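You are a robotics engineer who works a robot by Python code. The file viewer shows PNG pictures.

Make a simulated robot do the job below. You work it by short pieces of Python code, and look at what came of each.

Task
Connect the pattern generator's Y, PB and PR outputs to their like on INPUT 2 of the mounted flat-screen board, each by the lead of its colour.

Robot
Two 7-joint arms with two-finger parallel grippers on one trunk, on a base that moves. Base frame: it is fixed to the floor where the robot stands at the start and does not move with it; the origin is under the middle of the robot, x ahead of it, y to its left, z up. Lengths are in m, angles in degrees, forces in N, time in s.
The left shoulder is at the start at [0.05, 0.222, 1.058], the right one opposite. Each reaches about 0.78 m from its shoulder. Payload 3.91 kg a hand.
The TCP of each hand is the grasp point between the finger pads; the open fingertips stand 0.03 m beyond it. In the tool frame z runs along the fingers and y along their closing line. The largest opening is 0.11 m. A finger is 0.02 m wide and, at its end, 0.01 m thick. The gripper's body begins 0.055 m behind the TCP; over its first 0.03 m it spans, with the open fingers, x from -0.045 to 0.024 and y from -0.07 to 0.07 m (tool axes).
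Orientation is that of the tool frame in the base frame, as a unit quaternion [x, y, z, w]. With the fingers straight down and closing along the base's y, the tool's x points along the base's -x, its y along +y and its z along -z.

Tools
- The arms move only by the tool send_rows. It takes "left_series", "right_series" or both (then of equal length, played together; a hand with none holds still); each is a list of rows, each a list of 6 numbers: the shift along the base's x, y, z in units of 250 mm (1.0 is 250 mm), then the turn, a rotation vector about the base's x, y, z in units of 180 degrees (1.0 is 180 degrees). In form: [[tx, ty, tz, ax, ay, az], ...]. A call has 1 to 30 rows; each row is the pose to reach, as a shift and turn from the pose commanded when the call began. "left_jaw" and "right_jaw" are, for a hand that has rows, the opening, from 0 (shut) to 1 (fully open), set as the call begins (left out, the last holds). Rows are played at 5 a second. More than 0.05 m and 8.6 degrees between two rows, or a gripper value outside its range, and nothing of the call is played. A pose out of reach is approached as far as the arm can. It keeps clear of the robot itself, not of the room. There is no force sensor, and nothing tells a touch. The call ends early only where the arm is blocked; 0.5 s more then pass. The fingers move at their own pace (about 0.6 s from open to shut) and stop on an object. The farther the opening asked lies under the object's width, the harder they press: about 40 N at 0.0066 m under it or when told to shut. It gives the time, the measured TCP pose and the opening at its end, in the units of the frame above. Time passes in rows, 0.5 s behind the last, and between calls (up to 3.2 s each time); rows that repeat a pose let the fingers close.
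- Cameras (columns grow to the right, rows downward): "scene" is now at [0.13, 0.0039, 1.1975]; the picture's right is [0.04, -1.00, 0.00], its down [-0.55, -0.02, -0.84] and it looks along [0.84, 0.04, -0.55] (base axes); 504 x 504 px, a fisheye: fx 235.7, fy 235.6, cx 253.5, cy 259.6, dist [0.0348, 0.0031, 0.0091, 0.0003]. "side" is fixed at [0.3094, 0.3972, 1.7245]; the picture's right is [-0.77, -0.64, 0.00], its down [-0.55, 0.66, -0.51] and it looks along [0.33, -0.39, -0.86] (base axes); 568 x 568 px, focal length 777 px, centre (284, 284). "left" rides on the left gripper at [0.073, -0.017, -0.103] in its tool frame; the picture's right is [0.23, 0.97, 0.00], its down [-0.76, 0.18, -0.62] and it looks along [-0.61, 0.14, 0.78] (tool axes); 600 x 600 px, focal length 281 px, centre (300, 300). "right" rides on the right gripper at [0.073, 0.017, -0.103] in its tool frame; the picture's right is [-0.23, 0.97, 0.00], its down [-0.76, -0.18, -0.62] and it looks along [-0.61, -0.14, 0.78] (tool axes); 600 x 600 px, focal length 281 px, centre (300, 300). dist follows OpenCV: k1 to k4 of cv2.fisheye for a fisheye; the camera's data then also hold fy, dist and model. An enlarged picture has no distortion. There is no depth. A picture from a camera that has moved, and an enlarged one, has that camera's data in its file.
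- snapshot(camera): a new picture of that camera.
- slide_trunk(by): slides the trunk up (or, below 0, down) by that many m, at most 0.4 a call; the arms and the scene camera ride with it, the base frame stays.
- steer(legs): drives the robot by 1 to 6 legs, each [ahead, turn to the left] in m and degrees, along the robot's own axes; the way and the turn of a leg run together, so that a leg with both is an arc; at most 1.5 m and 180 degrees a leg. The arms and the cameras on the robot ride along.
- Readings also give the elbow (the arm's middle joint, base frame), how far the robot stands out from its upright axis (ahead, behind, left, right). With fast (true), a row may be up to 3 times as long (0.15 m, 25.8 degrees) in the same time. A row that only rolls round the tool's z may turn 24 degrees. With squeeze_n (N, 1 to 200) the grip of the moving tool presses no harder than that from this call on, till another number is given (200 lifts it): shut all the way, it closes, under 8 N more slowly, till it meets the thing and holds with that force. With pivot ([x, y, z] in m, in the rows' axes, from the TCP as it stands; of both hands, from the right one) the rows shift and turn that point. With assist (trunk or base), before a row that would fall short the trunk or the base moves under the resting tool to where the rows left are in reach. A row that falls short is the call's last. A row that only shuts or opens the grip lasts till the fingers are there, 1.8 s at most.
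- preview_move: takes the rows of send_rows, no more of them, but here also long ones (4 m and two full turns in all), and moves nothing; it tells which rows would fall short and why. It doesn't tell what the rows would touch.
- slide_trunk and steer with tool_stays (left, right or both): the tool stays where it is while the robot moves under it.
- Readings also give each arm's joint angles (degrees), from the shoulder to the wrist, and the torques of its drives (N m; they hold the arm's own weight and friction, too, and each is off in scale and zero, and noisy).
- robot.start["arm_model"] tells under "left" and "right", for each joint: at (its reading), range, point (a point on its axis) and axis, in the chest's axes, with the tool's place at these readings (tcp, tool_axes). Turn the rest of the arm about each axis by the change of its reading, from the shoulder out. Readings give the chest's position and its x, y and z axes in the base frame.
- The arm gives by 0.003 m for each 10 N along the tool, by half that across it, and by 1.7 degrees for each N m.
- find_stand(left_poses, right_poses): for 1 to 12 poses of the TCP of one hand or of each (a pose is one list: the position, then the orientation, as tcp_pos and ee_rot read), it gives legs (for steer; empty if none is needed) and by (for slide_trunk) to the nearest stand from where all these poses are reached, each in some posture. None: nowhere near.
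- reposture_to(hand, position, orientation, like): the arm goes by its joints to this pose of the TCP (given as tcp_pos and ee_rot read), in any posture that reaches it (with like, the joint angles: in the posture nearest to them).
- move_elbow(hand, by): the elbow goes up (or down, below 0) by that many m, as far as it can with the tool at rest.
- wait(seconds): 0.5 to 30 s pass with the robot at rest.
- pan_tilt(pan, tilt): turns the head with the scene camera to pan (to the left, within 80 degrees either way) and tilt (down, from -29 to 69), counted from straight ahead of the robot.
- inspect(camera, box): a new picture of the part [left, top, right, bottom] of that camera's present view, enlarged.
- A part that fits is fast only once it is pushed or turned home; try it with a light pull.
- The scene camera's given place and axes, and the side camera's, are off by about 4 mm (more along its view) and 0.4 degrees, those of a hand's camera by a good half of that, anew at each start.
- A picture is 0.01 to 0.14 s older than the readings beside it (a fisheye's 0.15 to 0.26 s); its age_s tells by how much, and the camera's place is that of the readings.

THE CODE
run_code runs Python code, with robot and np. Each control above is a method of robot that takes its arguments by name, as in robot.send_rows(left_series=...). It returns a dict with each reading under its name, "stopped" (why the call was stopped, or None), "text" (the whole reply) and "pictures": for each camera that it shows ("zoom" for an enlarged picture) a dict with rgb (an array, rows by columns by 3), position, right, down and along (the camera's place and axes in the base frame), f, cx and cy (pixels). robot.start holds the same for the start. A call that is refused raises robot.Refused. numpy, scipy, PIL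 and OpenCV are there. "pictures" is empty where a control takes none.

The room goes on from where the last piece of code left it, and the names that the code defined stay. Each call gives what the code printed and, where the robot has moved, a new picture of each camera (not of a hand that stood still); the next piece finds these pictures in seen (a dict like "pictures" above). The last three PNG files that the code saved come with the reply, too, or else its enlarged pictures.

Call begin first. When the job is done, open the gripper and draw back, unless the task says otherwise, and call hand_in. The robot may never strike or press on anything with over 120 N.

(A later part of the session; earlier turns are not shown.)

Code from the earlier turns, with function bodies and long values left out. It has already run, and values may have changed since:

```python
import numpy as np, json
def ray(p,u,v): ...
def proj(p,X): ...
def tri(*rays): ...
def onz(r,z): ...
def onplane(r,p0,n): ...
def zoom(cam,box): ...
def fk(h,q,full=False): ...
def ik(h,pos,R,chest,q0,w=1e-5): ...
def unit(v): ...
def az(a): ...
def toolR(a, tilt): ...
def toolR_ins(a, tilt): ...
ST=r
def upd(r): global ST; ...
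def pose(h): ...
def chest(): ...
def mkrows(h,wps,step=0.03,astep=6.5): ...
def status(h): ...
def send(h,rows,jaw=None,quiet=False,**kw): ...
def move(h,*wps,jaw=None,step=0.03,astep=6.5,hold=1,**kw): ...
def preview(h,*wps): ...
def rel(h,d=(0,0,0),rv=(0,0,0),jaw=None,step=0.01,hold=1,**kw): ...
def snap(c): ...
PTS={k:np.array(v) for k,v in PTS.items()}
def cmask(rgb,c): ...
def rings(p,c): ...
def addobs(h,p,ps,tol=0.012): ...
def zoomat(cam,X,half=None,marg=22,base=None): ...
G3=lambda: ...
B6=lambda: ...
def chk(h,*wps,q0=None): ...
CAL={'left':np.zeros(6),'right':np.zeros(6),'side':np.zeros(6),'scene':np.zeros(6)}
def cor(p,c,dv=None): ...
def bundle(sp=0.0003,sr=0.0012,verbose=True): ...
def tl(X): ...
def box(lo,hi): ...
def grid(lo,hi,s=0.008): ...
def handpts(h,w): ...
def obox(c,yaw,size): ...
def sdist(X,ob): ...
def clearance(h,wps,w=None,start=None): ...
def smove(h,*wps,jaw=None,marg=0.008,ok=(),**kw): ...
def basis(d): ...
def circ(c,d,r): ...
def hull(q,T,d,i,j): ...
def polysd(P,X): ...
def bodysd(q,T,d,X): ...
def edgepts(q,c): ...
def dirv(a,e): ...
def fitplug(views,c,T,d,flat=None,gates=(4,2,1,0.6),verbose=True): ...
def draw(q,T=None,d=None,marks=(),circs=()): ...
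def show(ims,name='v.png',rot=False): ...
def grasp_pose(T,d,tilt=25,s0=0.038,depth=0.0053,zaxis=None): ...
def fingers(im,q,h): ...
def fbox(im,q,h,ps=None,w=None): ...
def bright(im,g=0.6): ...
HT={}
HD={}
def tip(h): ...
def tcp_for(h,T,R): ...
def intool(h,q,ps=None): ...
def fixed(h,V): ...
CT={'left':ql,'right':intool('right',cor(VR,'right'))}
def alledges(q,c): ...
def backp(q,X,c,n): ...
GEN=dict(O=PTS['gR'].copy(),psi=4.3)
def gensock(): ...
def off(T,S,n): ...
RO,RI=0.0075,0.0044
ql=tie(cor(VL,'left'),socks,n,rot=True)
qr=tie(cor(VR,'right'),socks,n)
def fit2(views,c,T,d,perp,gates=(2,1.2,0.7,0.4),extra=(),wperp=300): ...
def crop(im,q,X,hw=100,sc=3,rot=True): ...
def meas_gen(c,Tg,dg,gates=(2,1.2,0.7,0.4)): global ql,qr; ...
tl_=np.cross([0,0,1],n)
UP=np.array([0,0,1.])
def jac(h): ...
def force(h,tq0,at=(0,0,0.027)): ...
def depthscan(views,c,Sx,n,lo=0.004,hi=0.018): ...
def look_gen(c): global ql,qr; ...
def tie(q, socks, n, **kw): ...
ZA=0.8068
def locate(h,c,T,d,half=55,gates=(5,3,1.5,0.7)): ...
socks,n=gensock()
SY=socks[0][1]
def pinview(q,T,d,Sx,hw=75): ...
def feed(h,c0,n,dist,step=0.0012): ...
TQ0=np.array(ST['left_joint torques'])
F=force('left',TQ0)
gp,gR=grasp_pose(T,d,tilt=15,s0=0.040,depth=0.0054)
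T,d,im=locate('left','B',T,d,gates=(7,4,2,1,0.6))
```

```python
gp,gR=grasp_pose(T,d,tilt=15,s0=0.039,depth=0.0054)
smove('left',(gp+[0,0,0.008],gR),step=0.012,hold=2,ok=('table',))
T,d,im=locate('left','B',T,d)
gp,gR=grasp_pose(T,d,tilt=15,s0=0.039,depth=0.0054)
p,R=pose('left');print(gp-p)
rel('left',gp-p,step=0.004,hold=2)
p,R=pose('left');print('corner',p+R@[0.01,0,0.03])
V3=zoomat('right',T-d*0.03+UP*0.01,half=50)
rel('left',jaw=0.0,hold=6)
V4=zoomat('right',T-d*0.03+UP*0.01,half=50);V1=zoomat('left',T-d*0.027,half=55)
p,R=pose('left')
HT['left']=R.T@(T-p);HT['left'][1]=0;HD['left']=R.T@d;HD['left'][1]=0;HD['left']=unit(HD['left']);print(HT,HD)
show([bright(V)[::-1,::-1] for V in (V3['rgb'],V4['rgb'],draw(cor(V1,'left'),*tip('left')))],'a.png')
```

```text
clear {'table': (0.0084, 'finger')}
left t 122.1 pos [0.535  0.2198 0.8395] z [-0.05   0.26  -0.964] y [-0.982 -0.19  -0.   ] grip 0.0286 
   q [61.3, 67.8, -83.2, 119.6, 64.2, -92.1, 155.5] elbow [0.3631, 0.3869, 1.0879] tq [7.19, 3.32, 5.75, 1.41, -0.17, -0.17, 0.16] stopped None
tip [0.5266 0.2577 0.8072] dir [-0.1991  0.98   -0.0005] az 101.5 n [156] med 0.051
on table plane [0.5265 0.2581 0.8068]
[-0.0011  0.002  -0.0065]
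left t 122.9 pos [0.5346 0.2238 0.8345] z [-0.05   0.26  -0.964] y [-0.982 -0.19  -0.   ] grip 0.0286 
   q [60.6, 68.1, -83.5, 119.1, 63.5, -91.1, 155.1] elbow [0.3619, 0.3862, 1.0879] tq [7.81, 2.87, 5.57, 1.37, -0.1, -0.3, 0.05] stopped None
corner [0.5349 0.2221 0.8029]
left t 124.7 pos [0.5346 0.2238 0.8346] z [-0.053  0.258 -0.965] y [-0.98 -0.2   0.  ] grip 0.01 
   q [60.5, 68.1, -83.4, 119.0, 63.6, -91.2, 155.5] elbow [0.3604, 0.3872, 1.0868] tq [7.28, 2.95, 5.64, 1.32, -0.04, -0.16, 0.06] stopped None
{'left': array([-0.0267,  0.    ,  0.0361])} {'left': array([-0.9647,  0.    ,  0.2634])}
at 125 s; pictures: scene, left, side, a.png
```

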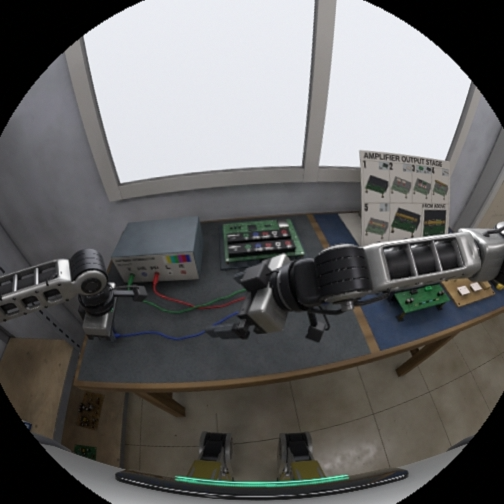

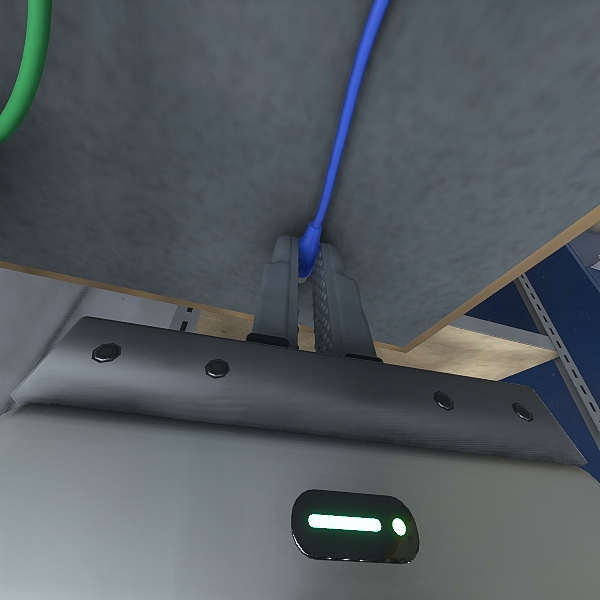

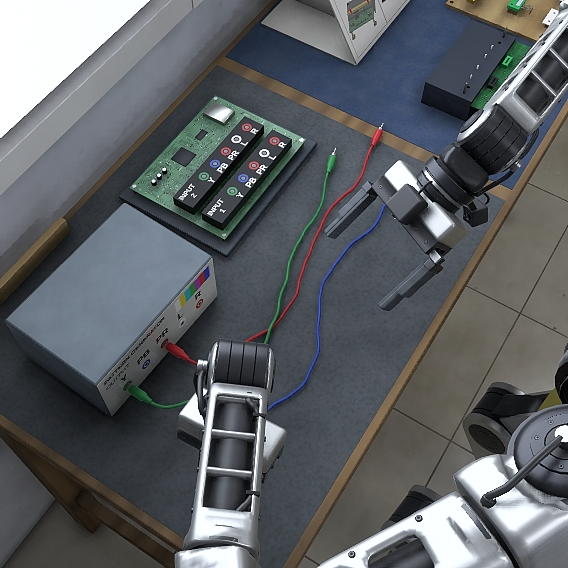

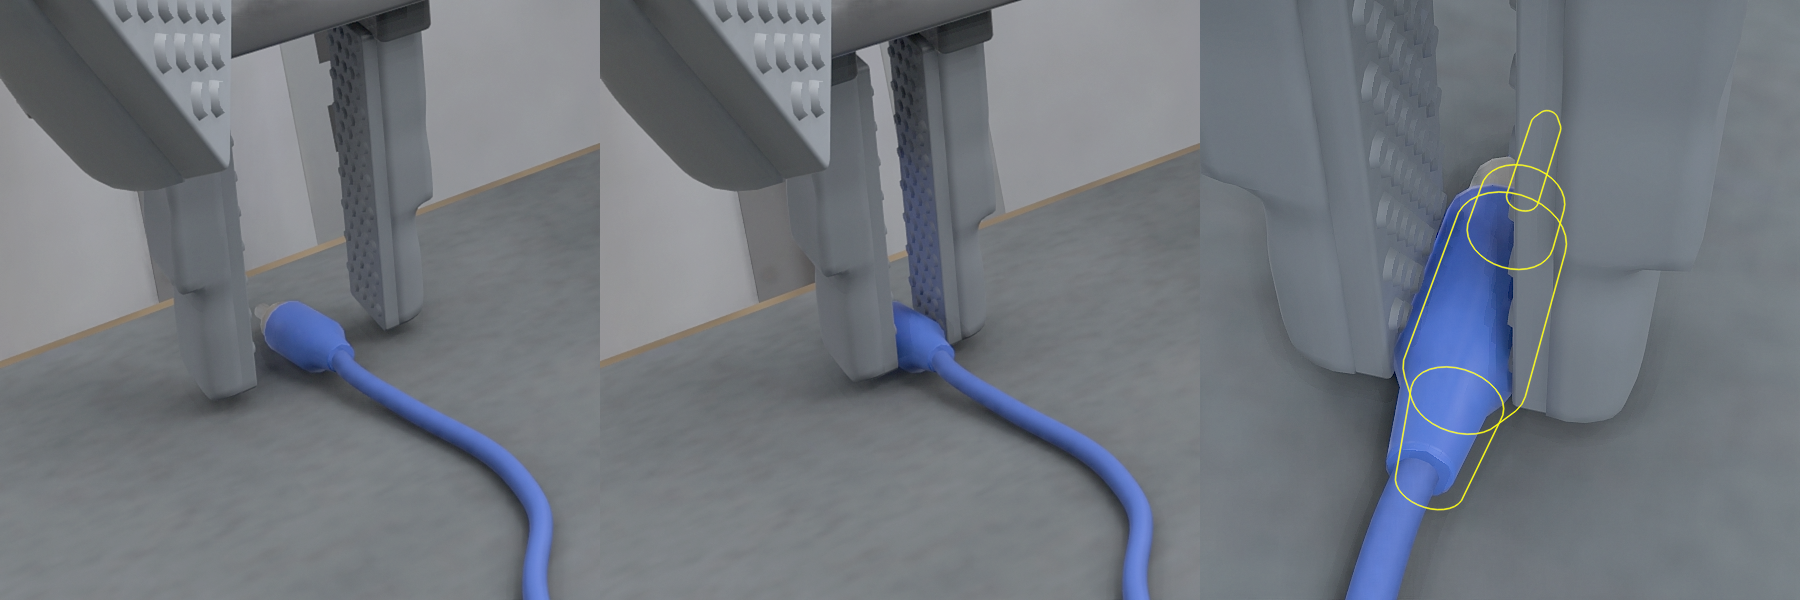

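```python
rel('left',jaw=0.22,hold=2,quiet=True)
rel('left',-d*0.0015-UP*0.0015,hold=1)
p,R=pose('left');print('corner',p+R@[0.01,0,0.03])
rel('left',jaw=0.0,hold=6)
p,R=pose('left')
HT['left']=R.T@(T+d*0.001-p);HT['left'][1]=0;print(HT)
SB=socks[1][1];Rg=toolR(4.3,15)
w1=(p+[0,0,0.045],R)
w2=tcp_for('left',[0.615,0.215,0.865],toolR(50,15))
w3=tcp_for('left',SB-n*0.018+UP*0.03,Rg)
w4=tcp_for('left',SB-n*0.018+UP*0.012,Rg)
smove('left',w1,step=0.01,marg=0.004,ok=('table',))
smove('left',w2,w3,w4,step=0.012,astep=5,hold=2)
smove('right',((0.615,0.01,0.935),toolR(60,47)),hold=2)
```

```text
left t 126.2 pos [0.5356 0.2237 0.8321] z [-0.053  0.258 -0.965] y [-0.98 -0.2   0.  ] grip 0.0242 
   q [60.3, 67.8, -83.5, 118.9, 63.4, -91.1, 155.7] elbow [0.363, 0.387, 1.0827] tq [6.74, 2.54, 5.58, 1.19, -0.14, -0.19, 0.09] stopped None
corner [0.5359 0.222  0.8005]
left t 128.0 pos [0.5356 0.2232 0.832 ] z [-0.053  0.258 -0.965] y [-0.98 -0.2   0.  ] grip 0.0101 
   q [60.3, 67.7, -83.5, 118.9, 63.4, -91.1, 155.8] elbow [0.3606, 0.387, 1.0862] tq [7.73, 2.79, 5.33, 1.26, -0.17, -0.31, 0.03] stopped None
{'left': array([-0.0291,  0.    ,  0.0341])}
clear {'table': (0.0084, 'finger')}
left t 129.4 pos [0.5354 0.2213 0.8786] z [-0.053  0.258 -0.965] y [-0.98 -0.2   0.  ] grip 0.0101 
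   q [64.4, 69.7, -79.4, 122.5, 68.8, -97.3, 155.1] elbow [0.3592, 0.3903, 1.102] tq [7.97, 2.21, 5.54, 0.86, -0.11, -0.34, 0.1] stopped None
clear {'table': (0.0388, 'finger'), 'gen': (0.037, 'finger')}
left t 134.5 pos [0.6483 0.1795 0.8704] z [ 0.263  0.023 -0.965] y [-0.069  0.998  0.005] grip 0.0101 
   q [70.4, 62.7, -84.3, 109.4, 65.0, -73.0, 54.6] elbow [0.3964, 0.3739, 1.0989] tq [9.77, 1.63, 6.7, 0.94, -0.12, 0.04, 0.1] stopped None
clear {}
right t 135.8 pos [0.6165 0.0085 0.9371] z [ 0.365  0.632 -0.683] y [-0.868  0.496 -0.004] grip 0.1098 
   q [81.9, 17.0, -97.3, 106.0, -130.7, 44.3, -136.4] elbow [0.5212, -0.398, 1.1065] tq [7.99, -0.41, 4.59, 1.65, -0.1, -0.43, 0.02] stopped None
at 136 s; pictures: scene, right, left, side
```

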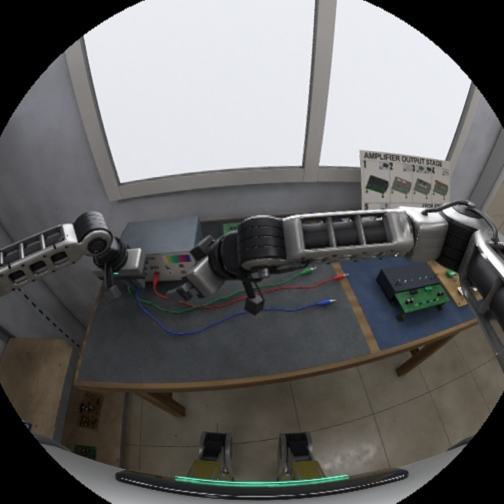

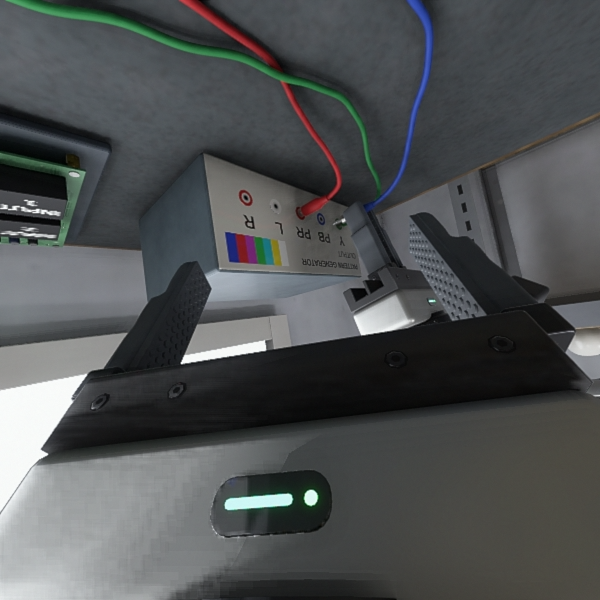

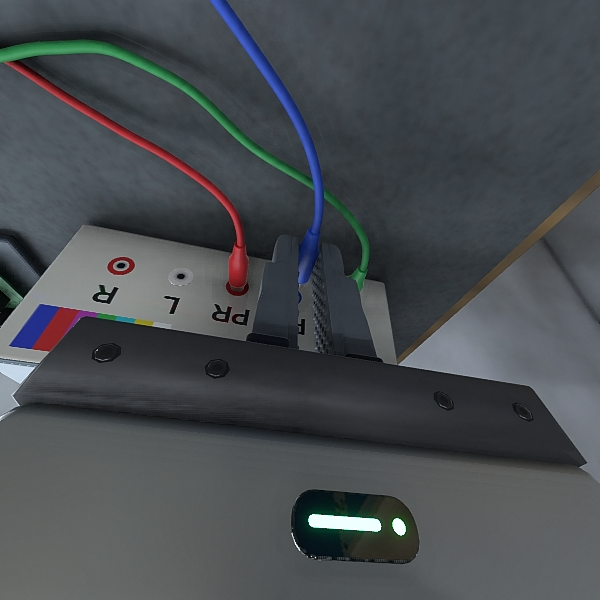

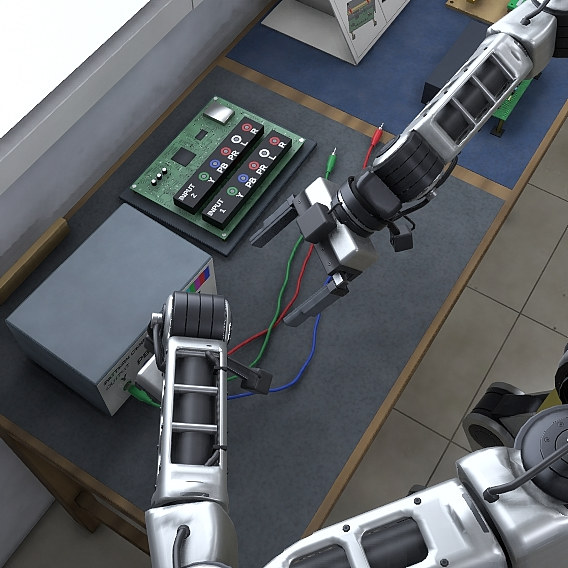

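```python
DONE=[]
T,d=tip('left')
dl=SB-n*0.008-T
rel('left',dl,step=0.005,hold=2)
T,d=meas_gen('B',T+dl,d,gates=(3,2,1.2,0.7,0.4))
def lcheck(q):
    SL=GEN['O']-0.036*az(GEN['psi']+90);u=proj(q,SL).astype(int);g=q['rgb'][u[1]-16:u[1]+17,u[0]-16:u[0]+17].mean(2)
    m=g<(g.min()+0.35*(np.median(g)-g.min()));yy,xx=np.nonzero(m)
    X=backp(q,np.array([[xx.mean()+u[0]-16+.5,yy.mean()+u[1]-16+.5]]),SL,n)[0];print('L hole vs model',off(X,SL,n))
lcheck(ql)
r_=pinview(qr,T,d,SB)
show([r_['rgb'][::-1,::-1],draw(r_,T,d,[SB])[::-1,::-1],crop(draw(ql,T,d,circs=[(s,n,RO) for _,s in socks]),ql,T-d*0.018,hw=100)],'b.png')
```

```text
left t 137.2 pos [0.6598 0.1816 0.8593] z [ 0.261  0.023 -0.965] y [-0.069  0.998  0.005] grip 0.0101 
   q [69.4, 61.0, -84.5, 105.9, 64.5, -71.4, 53.3] elbow [0.3993, 0.3697, 1.0949] tq [9.14, 2.39, 6.74, 0.63, -0.12, 0.16, 0.04] stopped None
fit az 4.54 el 1.92 n [160, 107] med 0.067
{'ahead': np.float64(-4.67), 'left': np.float64(0.46), 'up': np.float64(0.91)}
L hole vs model {'ahead': np.float64(0.0), 'left': np.float64(-0.11), 'up': np.float64(-0.08)}
at 137 s; pictures: scene, left, side, a.png, b.png
```

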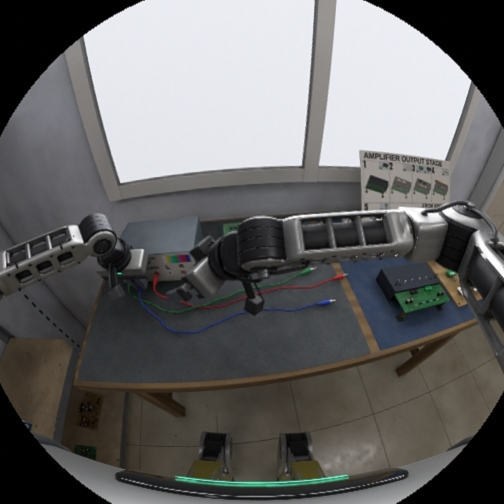

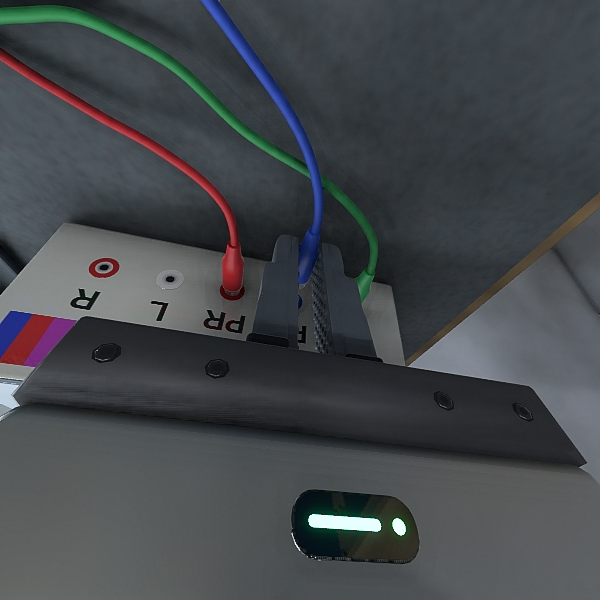

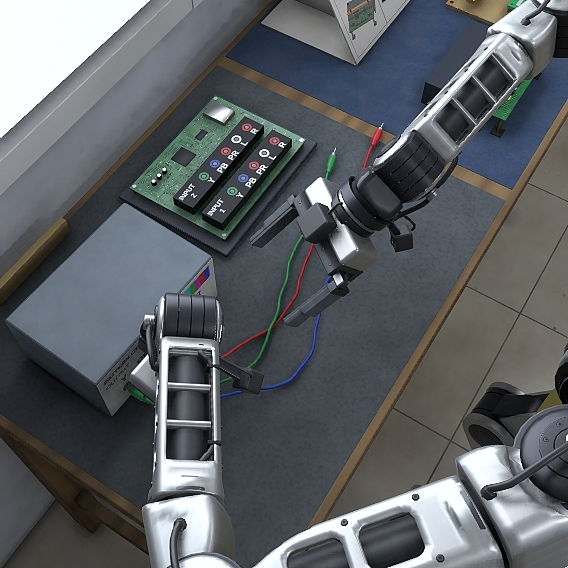

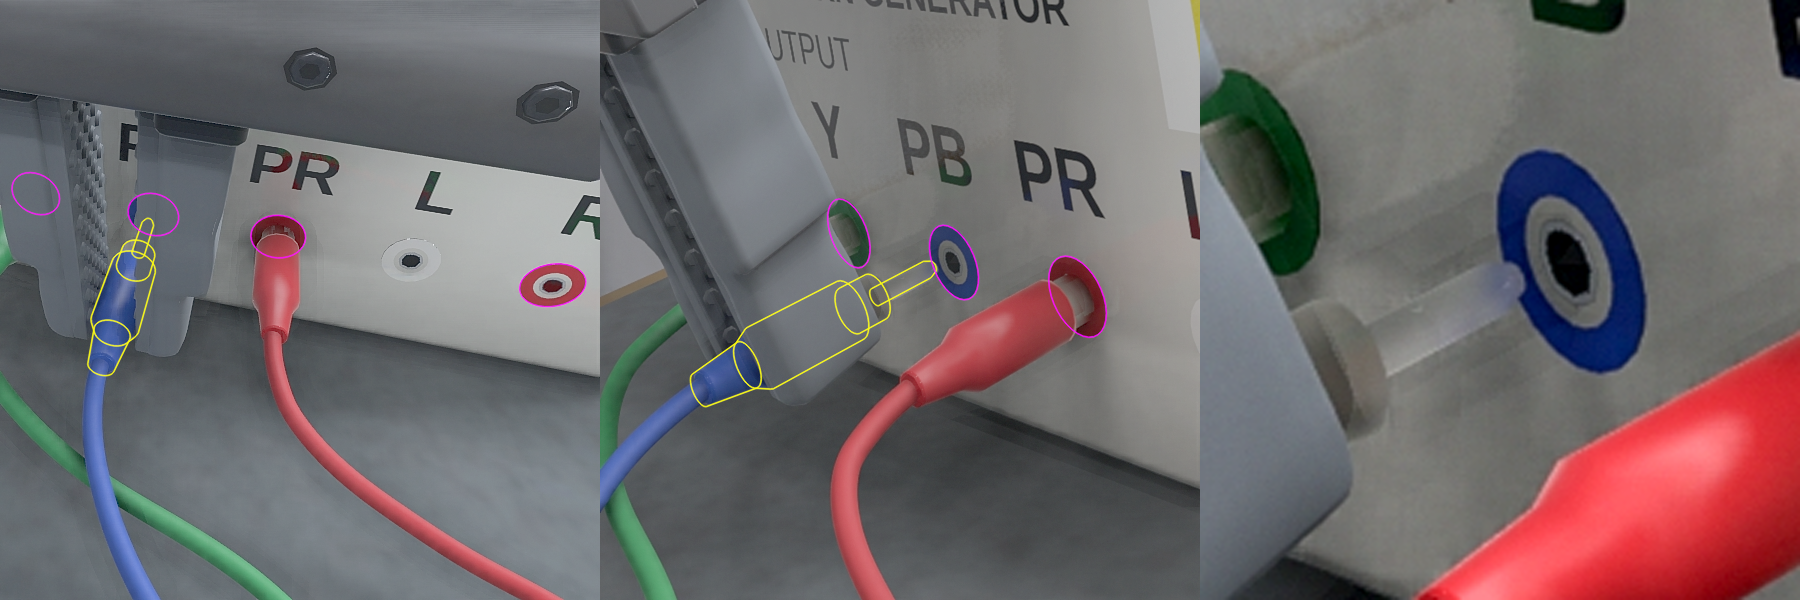

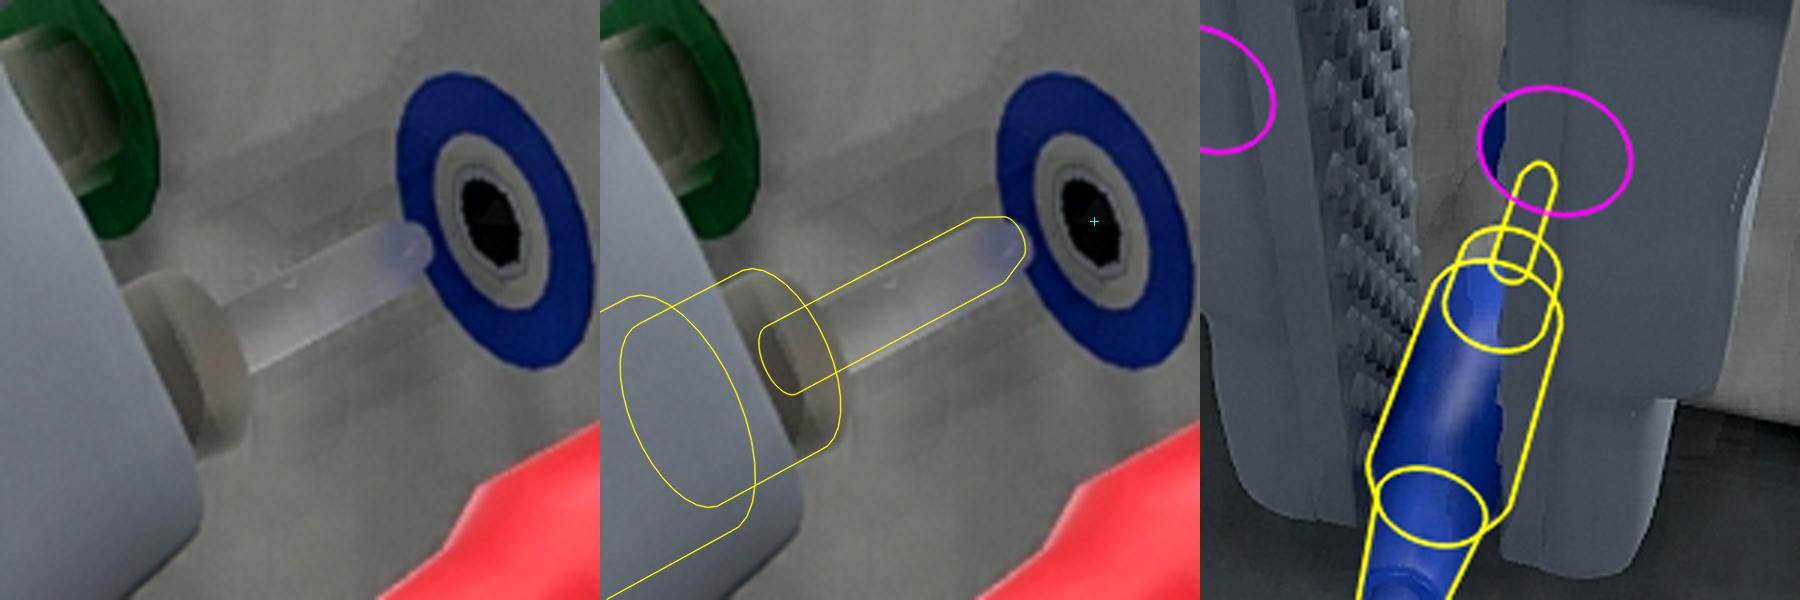

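```python
TQ0=np.array(ST['left_joint torques'])
c0=-tl_*0.0004-UP*0.0004
feed('left',c0,n,0.0072)
T,d=meas_gen('B',T+c0+n*0.007-UP*0.0003,d);print(force('left',TQ0))
```

```text
left t 139.1 pos [0.666  0.181  0.8592] z [ 0.261  0.023 -0.965] y [-0.069  0.998  0.005] grip 0.0101 
   q [69.5, 60.0, -84.3, 104.2, 64.9, -71.5, 52.4] elbow [0.4037, 0.3656, 1.0933] tq [10.68, 1.18, 6.87, 0.69, -0.39, 0.23, 0.02] stopped None
fit az 4.42 el 1.64 n [157, 107] med 0.067
{'ahead': np.float64(2.1), 'left': np.float64(0.06), 'up': np.float64(0.23)}
[0.9 0.1 1.2]
at 139 s; pictures: scene, left, side, a.png
```

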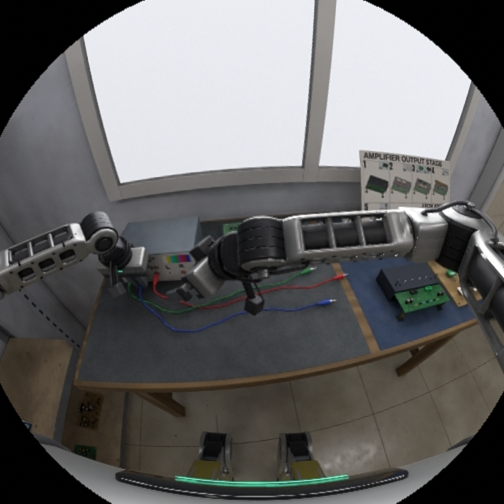

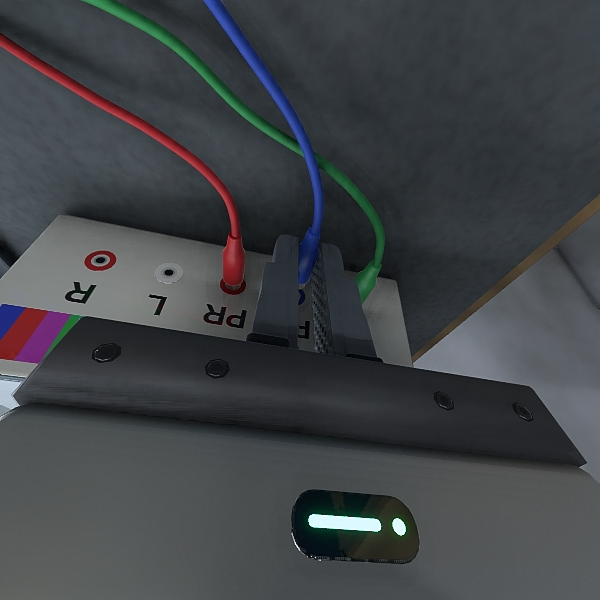

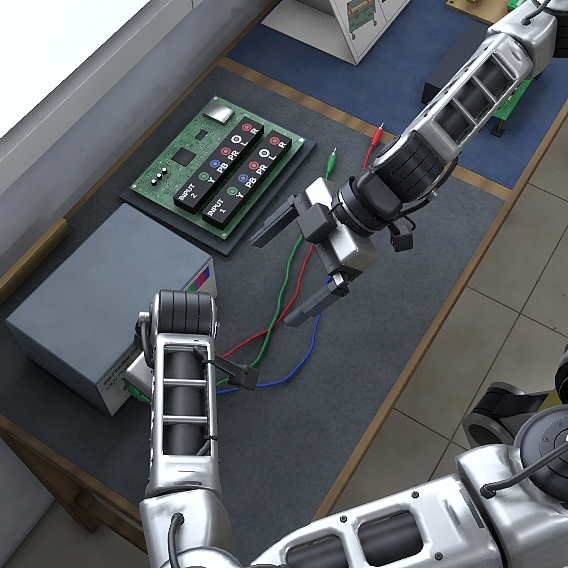

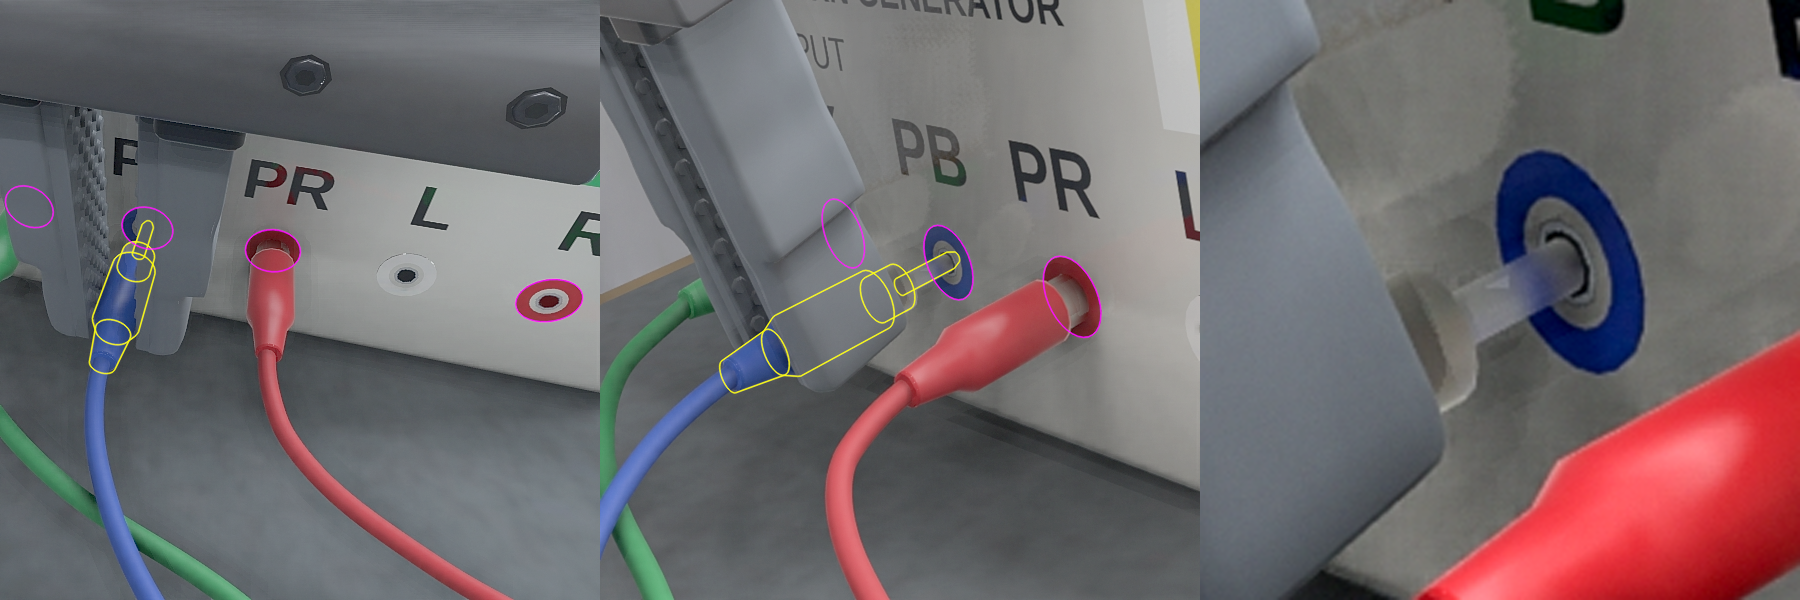

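```python
rel('left',n*0.012+UP*0.0006,step=0.0015,hold=2)
T,d=look_gen('B');F=force('left',TQ0)
if (T-SB)@n>0.007 and F@n<15:
    rel('left',n*0.008+UP*0.0005,step=0.0012,hold=2)
    T,d=look_gen('B')
```

```text
left t 141.4 pos [0.6734 0.1812 0.8596] z [ 0.247  0.025 -0.969] y [-0.071  0.997  0.007] grip 0.0101 
   q [69.9, 58.6, -84.0, 101.7, 66.1, -72.2, 51.0] elbow [0.4114, 0.3607, 1.0937] tq [13.18, 0.86, 8.87, -0.8, -1.52, 1.41, 0.07] stopped None
fit az 4.1 el 0.97 n [150, 105] med 0.09
{'ahead': np.float64(8.82), 'left': np.float64(0.4), 'up': np.float64(0.05)} force [9.  0.1 1. ]
left t 143.3 pos [0.677  0.1819 0.8597] z [ 0.238  0.022 -0.971] y [-0.069  0.998  0.006] grip 0.0101 
   q [70.0, 57.7, -83.7, 99.9, 66.9, -72.4, 49.7] elbow [0.4144, 0.3617, 1.09] tq [14.92, 0.65, 9.57, -2.32, -2.62, 2.2, 0.02] stopped None
fit az 3.95 el 1.82 n [141, 104] med 0.121
{'ahead': np.float64(14.0), 'left': np.float64(0.78), 'up': np.float64(0.88)} force [16.   1.3 -1. ]
at 143 s; pictures: scene, left, side, a.png
```

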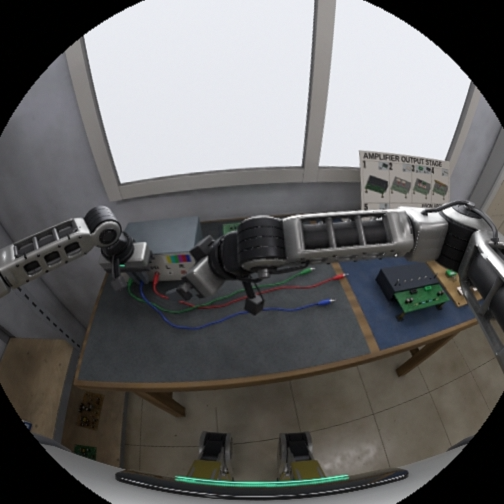

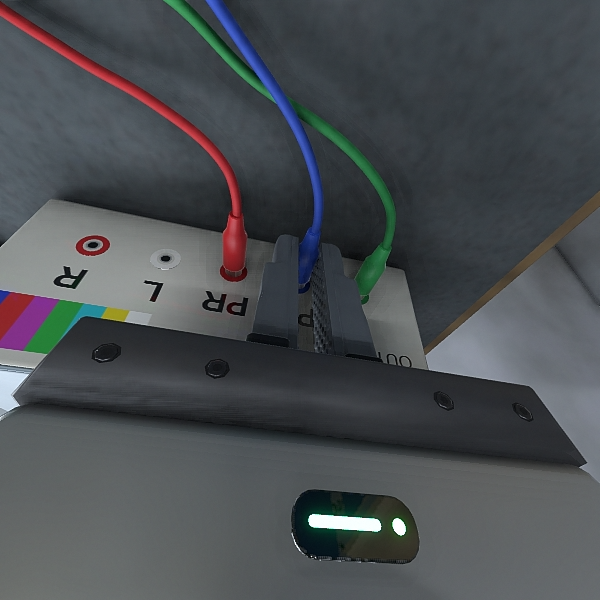

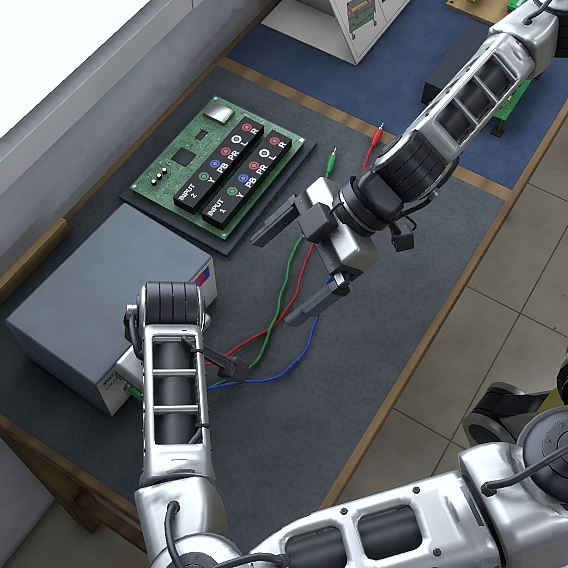

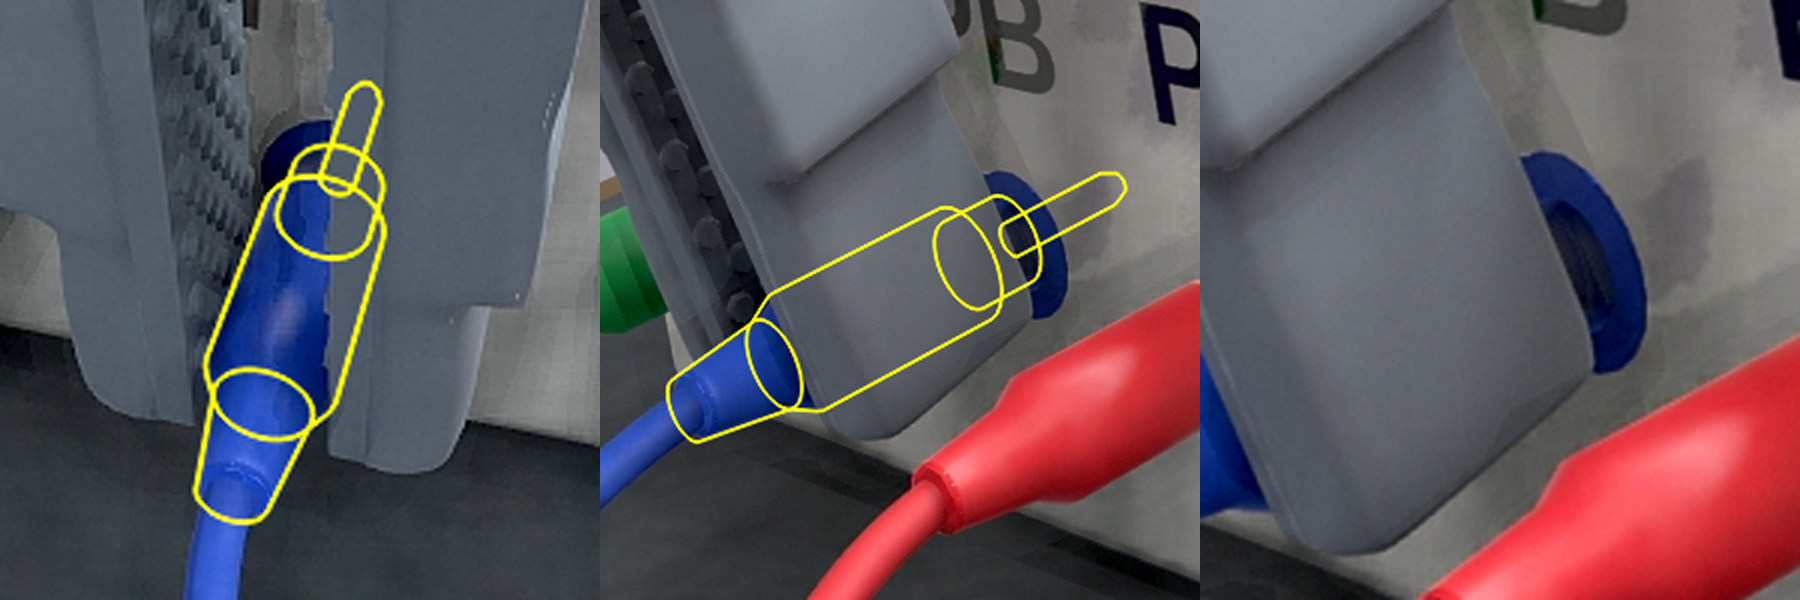

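```python
rel('left',n*0.001,step=0.001,hold=2,quiet=True);print('push',force('left',TQ0),pose('left')[0])
rel('left',-n*0.0115-UP*0.001,step=0.002,hold=2,quiet=True);print('pull',force('left',TQ0),pose('left')[0])
rel('left',n*0.011+UP*0.0008,step=0.002,hold=2,quiet=True);print('push',force('left',TQ0),pose('left')[0])
rel('left',-n*0.0085-UP*0.0008,step=0.003,hold=1,quiet=True);print('neutral',force('left',TQ0),pose('left')[0])
rel('left',jaw=0.21,hold=3,quiet=True)
rel('left',-n*0.008+UP*0.05,step=0.01,hold=1)
T,d=look_gen('B')
```

```text
push [17.8  1.3 -1.1] [0.6771 0.1819 0.8598]
pull [-3.7  0.1  1.7] [0.6775 0.1824 0.8595]
push [16.5  1.3 -1. ] [0.6776 0.1829 0.8595]
neutral [ 2.9 -0.1  1.3] [0.6763 0.1827 0.8587]
left t 151.1 pos [0.6697 0.1815 0.9094] z [ 0.255  0.023 -0.967] y [-0.073  0.997  0.005] grip 0.0232 
   q [75.3, 60.9, -82.1, 105.9, 70.1, -77.8, 51.0] elbow [0.4055, 0.3672, 1.1101] tq [10.15, 1.16, 6.58, 0.42, -0.16, 0.08, 0.05] stopped None
fit az 4.21 el 1.43 n [215, 174] med 0.124
{'ahead': np.float64(13.81), 'left': np.float64(-0.09), 'up': np.float64(0.43)} force [-0.1  0.1  0.7]
at 151 s; pictures: scene, left, side, a.png
```

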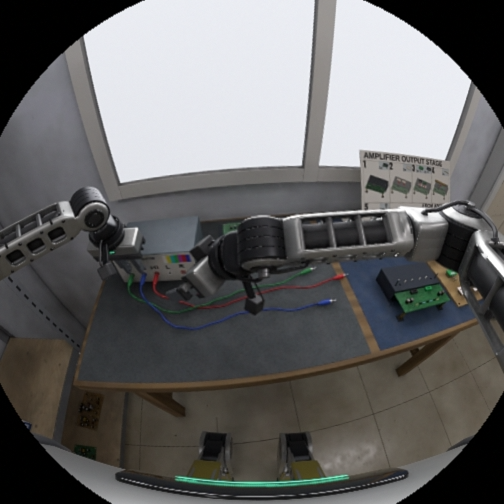

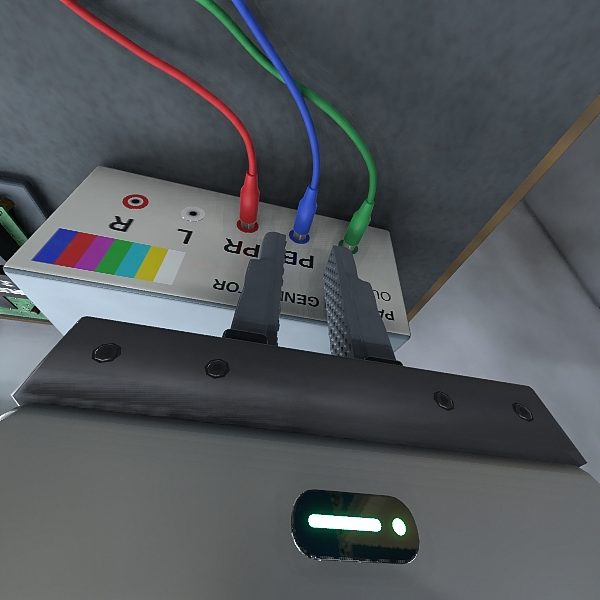

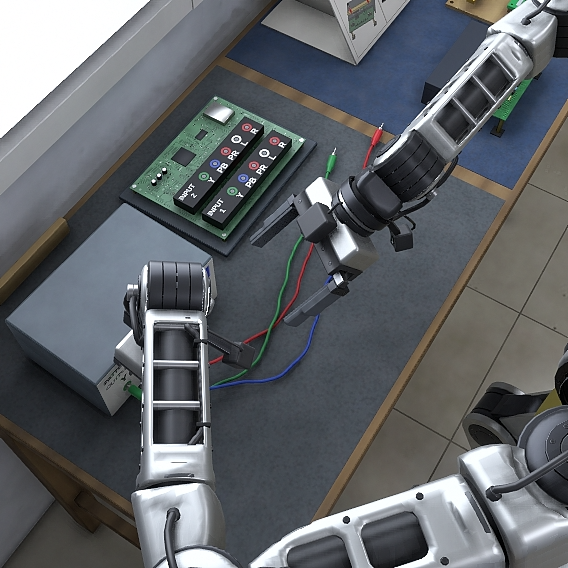

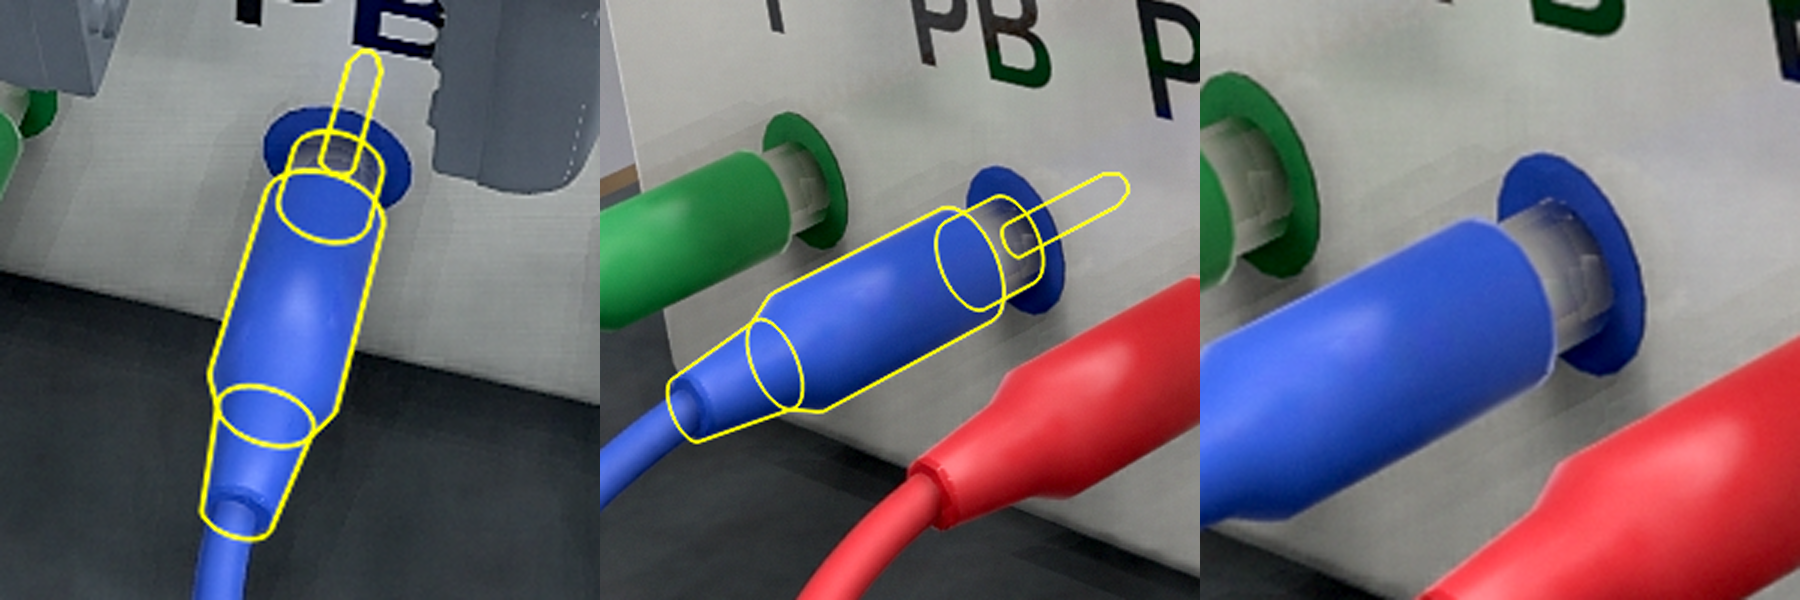

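```python
CAL['right'][0]+=0.00115
smove('right',((0.62,-0.10,0.98),toolR(50,40)),((0.66,-0.22,1.03),toolR(0,20)),jaw=0.26)
smove('left',((0.62,0.17,1.03),toolR(-10,25)),jaw=1.0)
CT['right']=intool('right',cor(snap('right'),'right'))
for tilt in (20,25):
    Rp=toolR(0,tilt);gp_,_=grasp_pose(np.array([0,0,ZA]),az(0),tilt=tilt,s0=0.039,depth=0.0054);ht=Rp.T@(np.array([0,0,ZA])-gp_)
    for a in (55,70,85):
        for k in ('bY','bR'):
            R=toolR_ins(a,tilt);p=PTS[k]-UP*0.014-R@ht
            c=clearance('right',[(p,R)],w=0.02,start=(p,R))
            out=[]
            for cz in (1.14,1.06):
                q,e,pts=ik('right',p,R,(np.array([0.192,-0.102,cz]),chest()[1]),[74,17,-80,45,-44,44,-73]);out.append((q.round(0).tolist(),round(e,4),pts[3].round(2).tolist()))
            print(tilt,a,k,c,out[1],out[0][0][3])
print(ST['chest position'])
```

```text
clear {}
right t 154.1 pos [ 0.6612 -0.2196  1.0286] z [ 0.343 -0.001 -0.939] y [0.006 1.    0.001] grip 0.0284 
   q [101.4, 35.7, -92.2, 108.0, -98.9, 85.1, -107.6] elbow [0.4842, -0.486, 1.1951] tq [8.62, -1.09, 4.18, -1.03, 0.03, -0.07, 0.0] stopped None
clear {'gen': (0.018, 'finger')}
left t 155.5 pos [0.6203 0.1713 1.0293] z [ 0.42  -0.075 -0.904] y [0.177 0.984 0.001] grip 0.1096 
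   q [84.0, 73.2, -72.6, 125.0, 78.3, -81.7, 42.2] elbow [0.3537, 0.3985, 1.1476] tq [6.95, 0.37, 5.96, -0.67, -0.39, 0.35, 0.09] stopped None
20 55 bY {'plate': (0.0316, 'body'), 'pcb': (0.0196, 'body'), 'jacks': (0.0016, 'body'), 'caps': (0.0171, 'finger')} ([77.0, 23.0, -93.0, 66.0, -44.0, 14.0, -57.0], np.float64(0.0), [0.51, -0.43, 0.99]) 54.0
20 55 bR {'plate': (0.0315, 'body'), 'pcb': (0.0195, 'body'), 'jacks': (0.0015, 'body'), 'caps': (0.0171, 'finger')} ([73.0, 29.0, -84.0, 65.0, -45.0, 22.0, -62.0], np.float64(0.0), [0.5, -0.45, 0.98]) 54.0
20 70 bY {'plate': (0.0316, 'body'), 'pcb': (0.0196, 'body'), 'jacks': (0.0016, 'body'), 'caps': (0.0148, 'finger')} ([71.0, 15.0, -76.0, 45.0, -41.0, 43.0, -78.0], np.float64(0.0), [0.52, -0.39, 0.97]) 25.0
20 70 bR {'plate': (0.0315, 'body'), 'pcb': (0.0195, 'body'), 'jacks': (0.0015, 'body'), 'caps': (0.0148, 'finger')} ([71.0, 20.0, -74.0, 42.0, -39.0, 50.0, -82.0], np.float64(0.0), [0.51, -0.41, 0.97]) 18.0
20 85 bY {'plate': (0.0316, 'body'), 'pcb': (0.0196, 'body'), 'jacks': (0.0016, 'body'), 'caps': (0.0136, 'finger')} ([77.0, -1.0, -75.0, 8.0, -35.0, 71.0, -96.0], np.float64(0.0143), [0.53, -0.3, 1.0]) 8.0
20 85 bR {'plate': (0.0315, 'body'), 'pcb': (0.0195, 'body'), 'jacks': (0.0053, 'finger'), 'caps': (0.0135, 'finger'), 'card': (0.036, 'wrist')} ([77.0, 4.0, -74.0, 8.0, -35.0, 76.0, -98.0], np.float64(0.0183), [0.53, -0.33, 1.0]) 8.0
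25 55 bY {'plate': (0.0361, 'finger'), 'pcb': (0.0241, 'finger'), 'jacks': (0.0061, 'finger'), 'caps': (0.0184, 'finger')} ([83.0, 22.0, -101.0, 66.0, -45.0, 15.0, -49.0], np.float64(0.0), [0.52, -0.42, 1.02]) 55.0
25 55 bR {'plate': (0.036, 'finger'), 'pcb': (0.024, 'finger'), 'jacks': (0.006, 'finger'), 'caps': (0.0183, 'finger')} ([79.0, 28.0, -92.0, 65.0, -48.0, 22.0, -54.0], np.float64(0.0), [0.5, -0.45, 1.01]) 55.0
25 70 bY {'plate': (0.0361, 'finger'), 'pcb': (0.0241, 'finger'), 'jacks': (0.0061, 'finger'), 'caps': (0.0158, 'finger')} ([75.0, 15.0, -80.0, 46.0, -44.0, 43.0, -72.0], np.float64(0.0), [0.52, -0.39, 0.99]) 29.0
25 70 bR {'plate': (0.036, 'finger'), 'pcb': (0.024, 'finger'), 'jacks': (0.006, 'finger'), 'caps': (0.0157, 'finger')} ([74.0, 20.0, -78.0, 43.0, -42.0, 50.0, -76.0], np.float64(0.0), [0.51, -0.41, 0.99]) 25.0
25 85 bY {'plate': (0.0361, 'finger'), 'pcb': (0.0241, 'finger'), 'jacks': (0.0061, 'finger'), 'caps': (0.0143, 'finger')} ([78.0, -2.0, -77.0, 8.0, -38.0, 71.0, -93.0], np.float64(0.0124), [0.53, -0.3, 1.0]) 8.0
25 85 bR {'plate': (0.036, 'finger'), 'pcb': (0.024, 'finger'), 'jacks': (0.006, 'finger'), 'caps': (0.0142, 'finger')} ([79.0, 4.0, -76.0, 8.0, -38.0, 75.0, -95.0], np.float64(0.016), [0.53, -0.33, 1.01]) 8.0
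[0.1922, -0.1016, 1.1517]
at 156 s; pictures: scene, right, left, side
```

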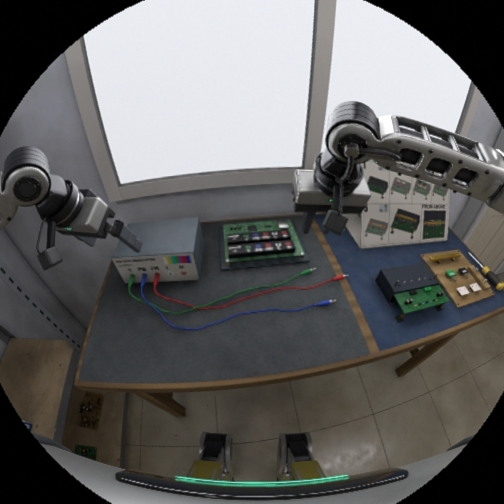

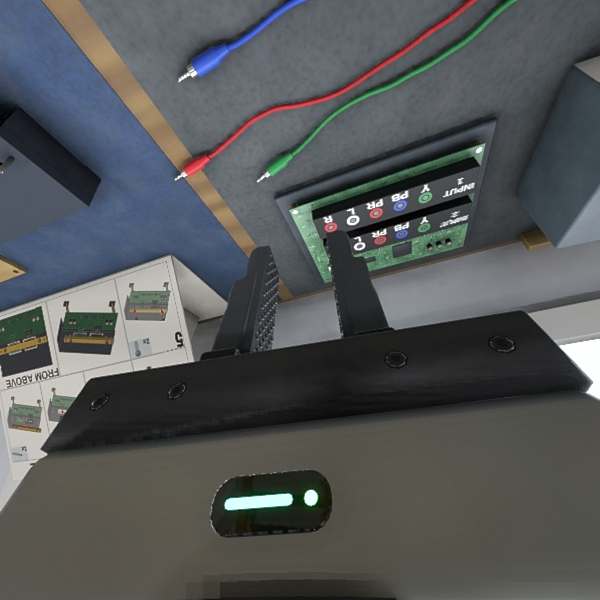

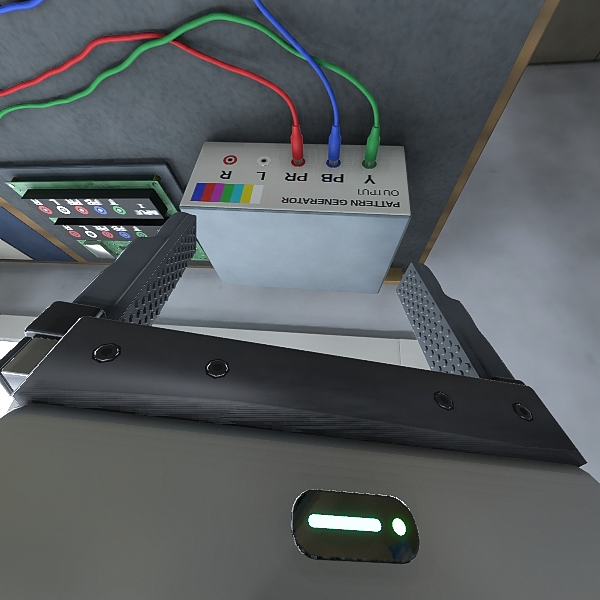

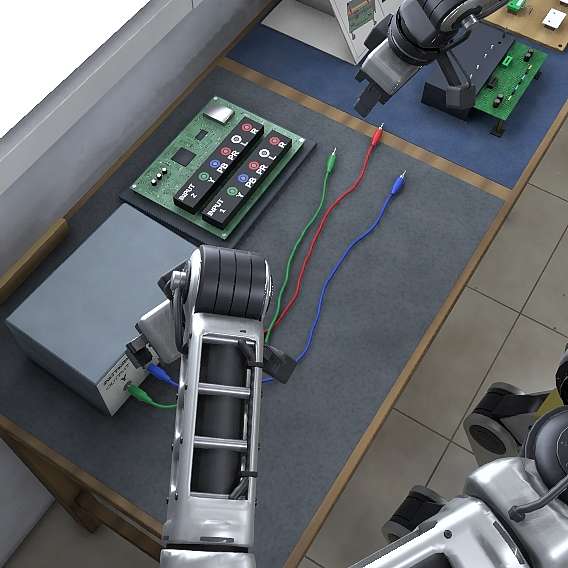

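```python
q=cor(seen['right'],'right');FREE={}
for c,a,b in [('Y',(258,180),(293,153)),('R',(175,179),(211,155)),('B',(179,80),(230,46))]:
    t0=onz(ray(q,*a),ZA);t1=onz(ray(q,*b),ZA);FREE[c]=(t0,unit(t0-t1));print(c,t0,np.degrees(np.arctan2(*(t0-t1)[1::-1])),np.linalg.norm(t0-t1))
r=upd(robot.slide_trunk(by=-0.08));status('right');status('left');print(ST['chest position'])
T,d=FREE['Y'];gp,gR=grasp_pose(T,d,tilt=26,s0=0.039,depth=0.0054)
chk('right',(gp+[0,0,0.04],gR),(gp,gR))
print(clearance('right',[(gp+[0,0,0.04],gR),(gp,gR)]))
preview('right',(gp+[0,0,0.04],gR),(gp,gR),(gp+[0,0,0.05],gR),((0.80,-0.15,0.90),toolR_ins(70,26)),((0.84,-0.10,0.865),toolR_ins(70,26)))
```

```text
Y [ 0.748  -0.2708  0.8068] -66.25189077772544 0.05083620274523895
R [ 0.722  -0.359   0.8068] -73.75177169189044 0.05319284352949175
B [ 0.6405 -0.3027  0.8068] -78.3807728193255 0.05185473048126265
right t 157.0 pos [ 0.6594 -0.2188  0.9488] z [ 0.343 -0.    -0.939] y [0.002 1.    0.   ] grip 0.0284 
   q [101.1, 35.8, -92.6, 108.2, -99.3, 84.7, -107.5] elbow [0.4868, -0.4857, 1.1209] tq [8.42, -0.74, 4.2, -1.05, -0.12, -0.18, -0.02] stopped None
left t 157.0 pos [0.6193 0.1694 0.95  ] z [ 0.42  -0.074 -0.904] y [0.175 0.984 0.001] grip 0.1096 
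   q [85.4, 73.1, -73.9, 124.7, 78.7, -81.5, 42.2] elbow [0.356, 0.3931, 1.0699] tq [7.18, 0.02, 5.71, -0.52, -0.39, 0.29, -0.01] stopped None
[0.1916, -0.1018, 1.0726]
right [ 0.731 -0.231  0.873] [  92.   15. -100.   75. -107.   97.  -55.] err 0.0 elbow [ 0.53 -0.39  1.08] wrist [ 0.7  -0.16  1.04]
right [ 0.731 -0.231  0.833] [  89.   14. -102.   73. -109.   93.  -54.] err 0.0 elbow [ 0.53 -0.38  1.06] wrist [ 0.7  -0.16  1.  ]
{'table': (0.0004, 'finger'), 'plate': (0.0127, 'finger'), 'pcb': (0.0227, 'finger'), 'jacks': (0.0265, 'finger')}
every row is in reach
at 157 s; pictures: scene, right, left, side
```

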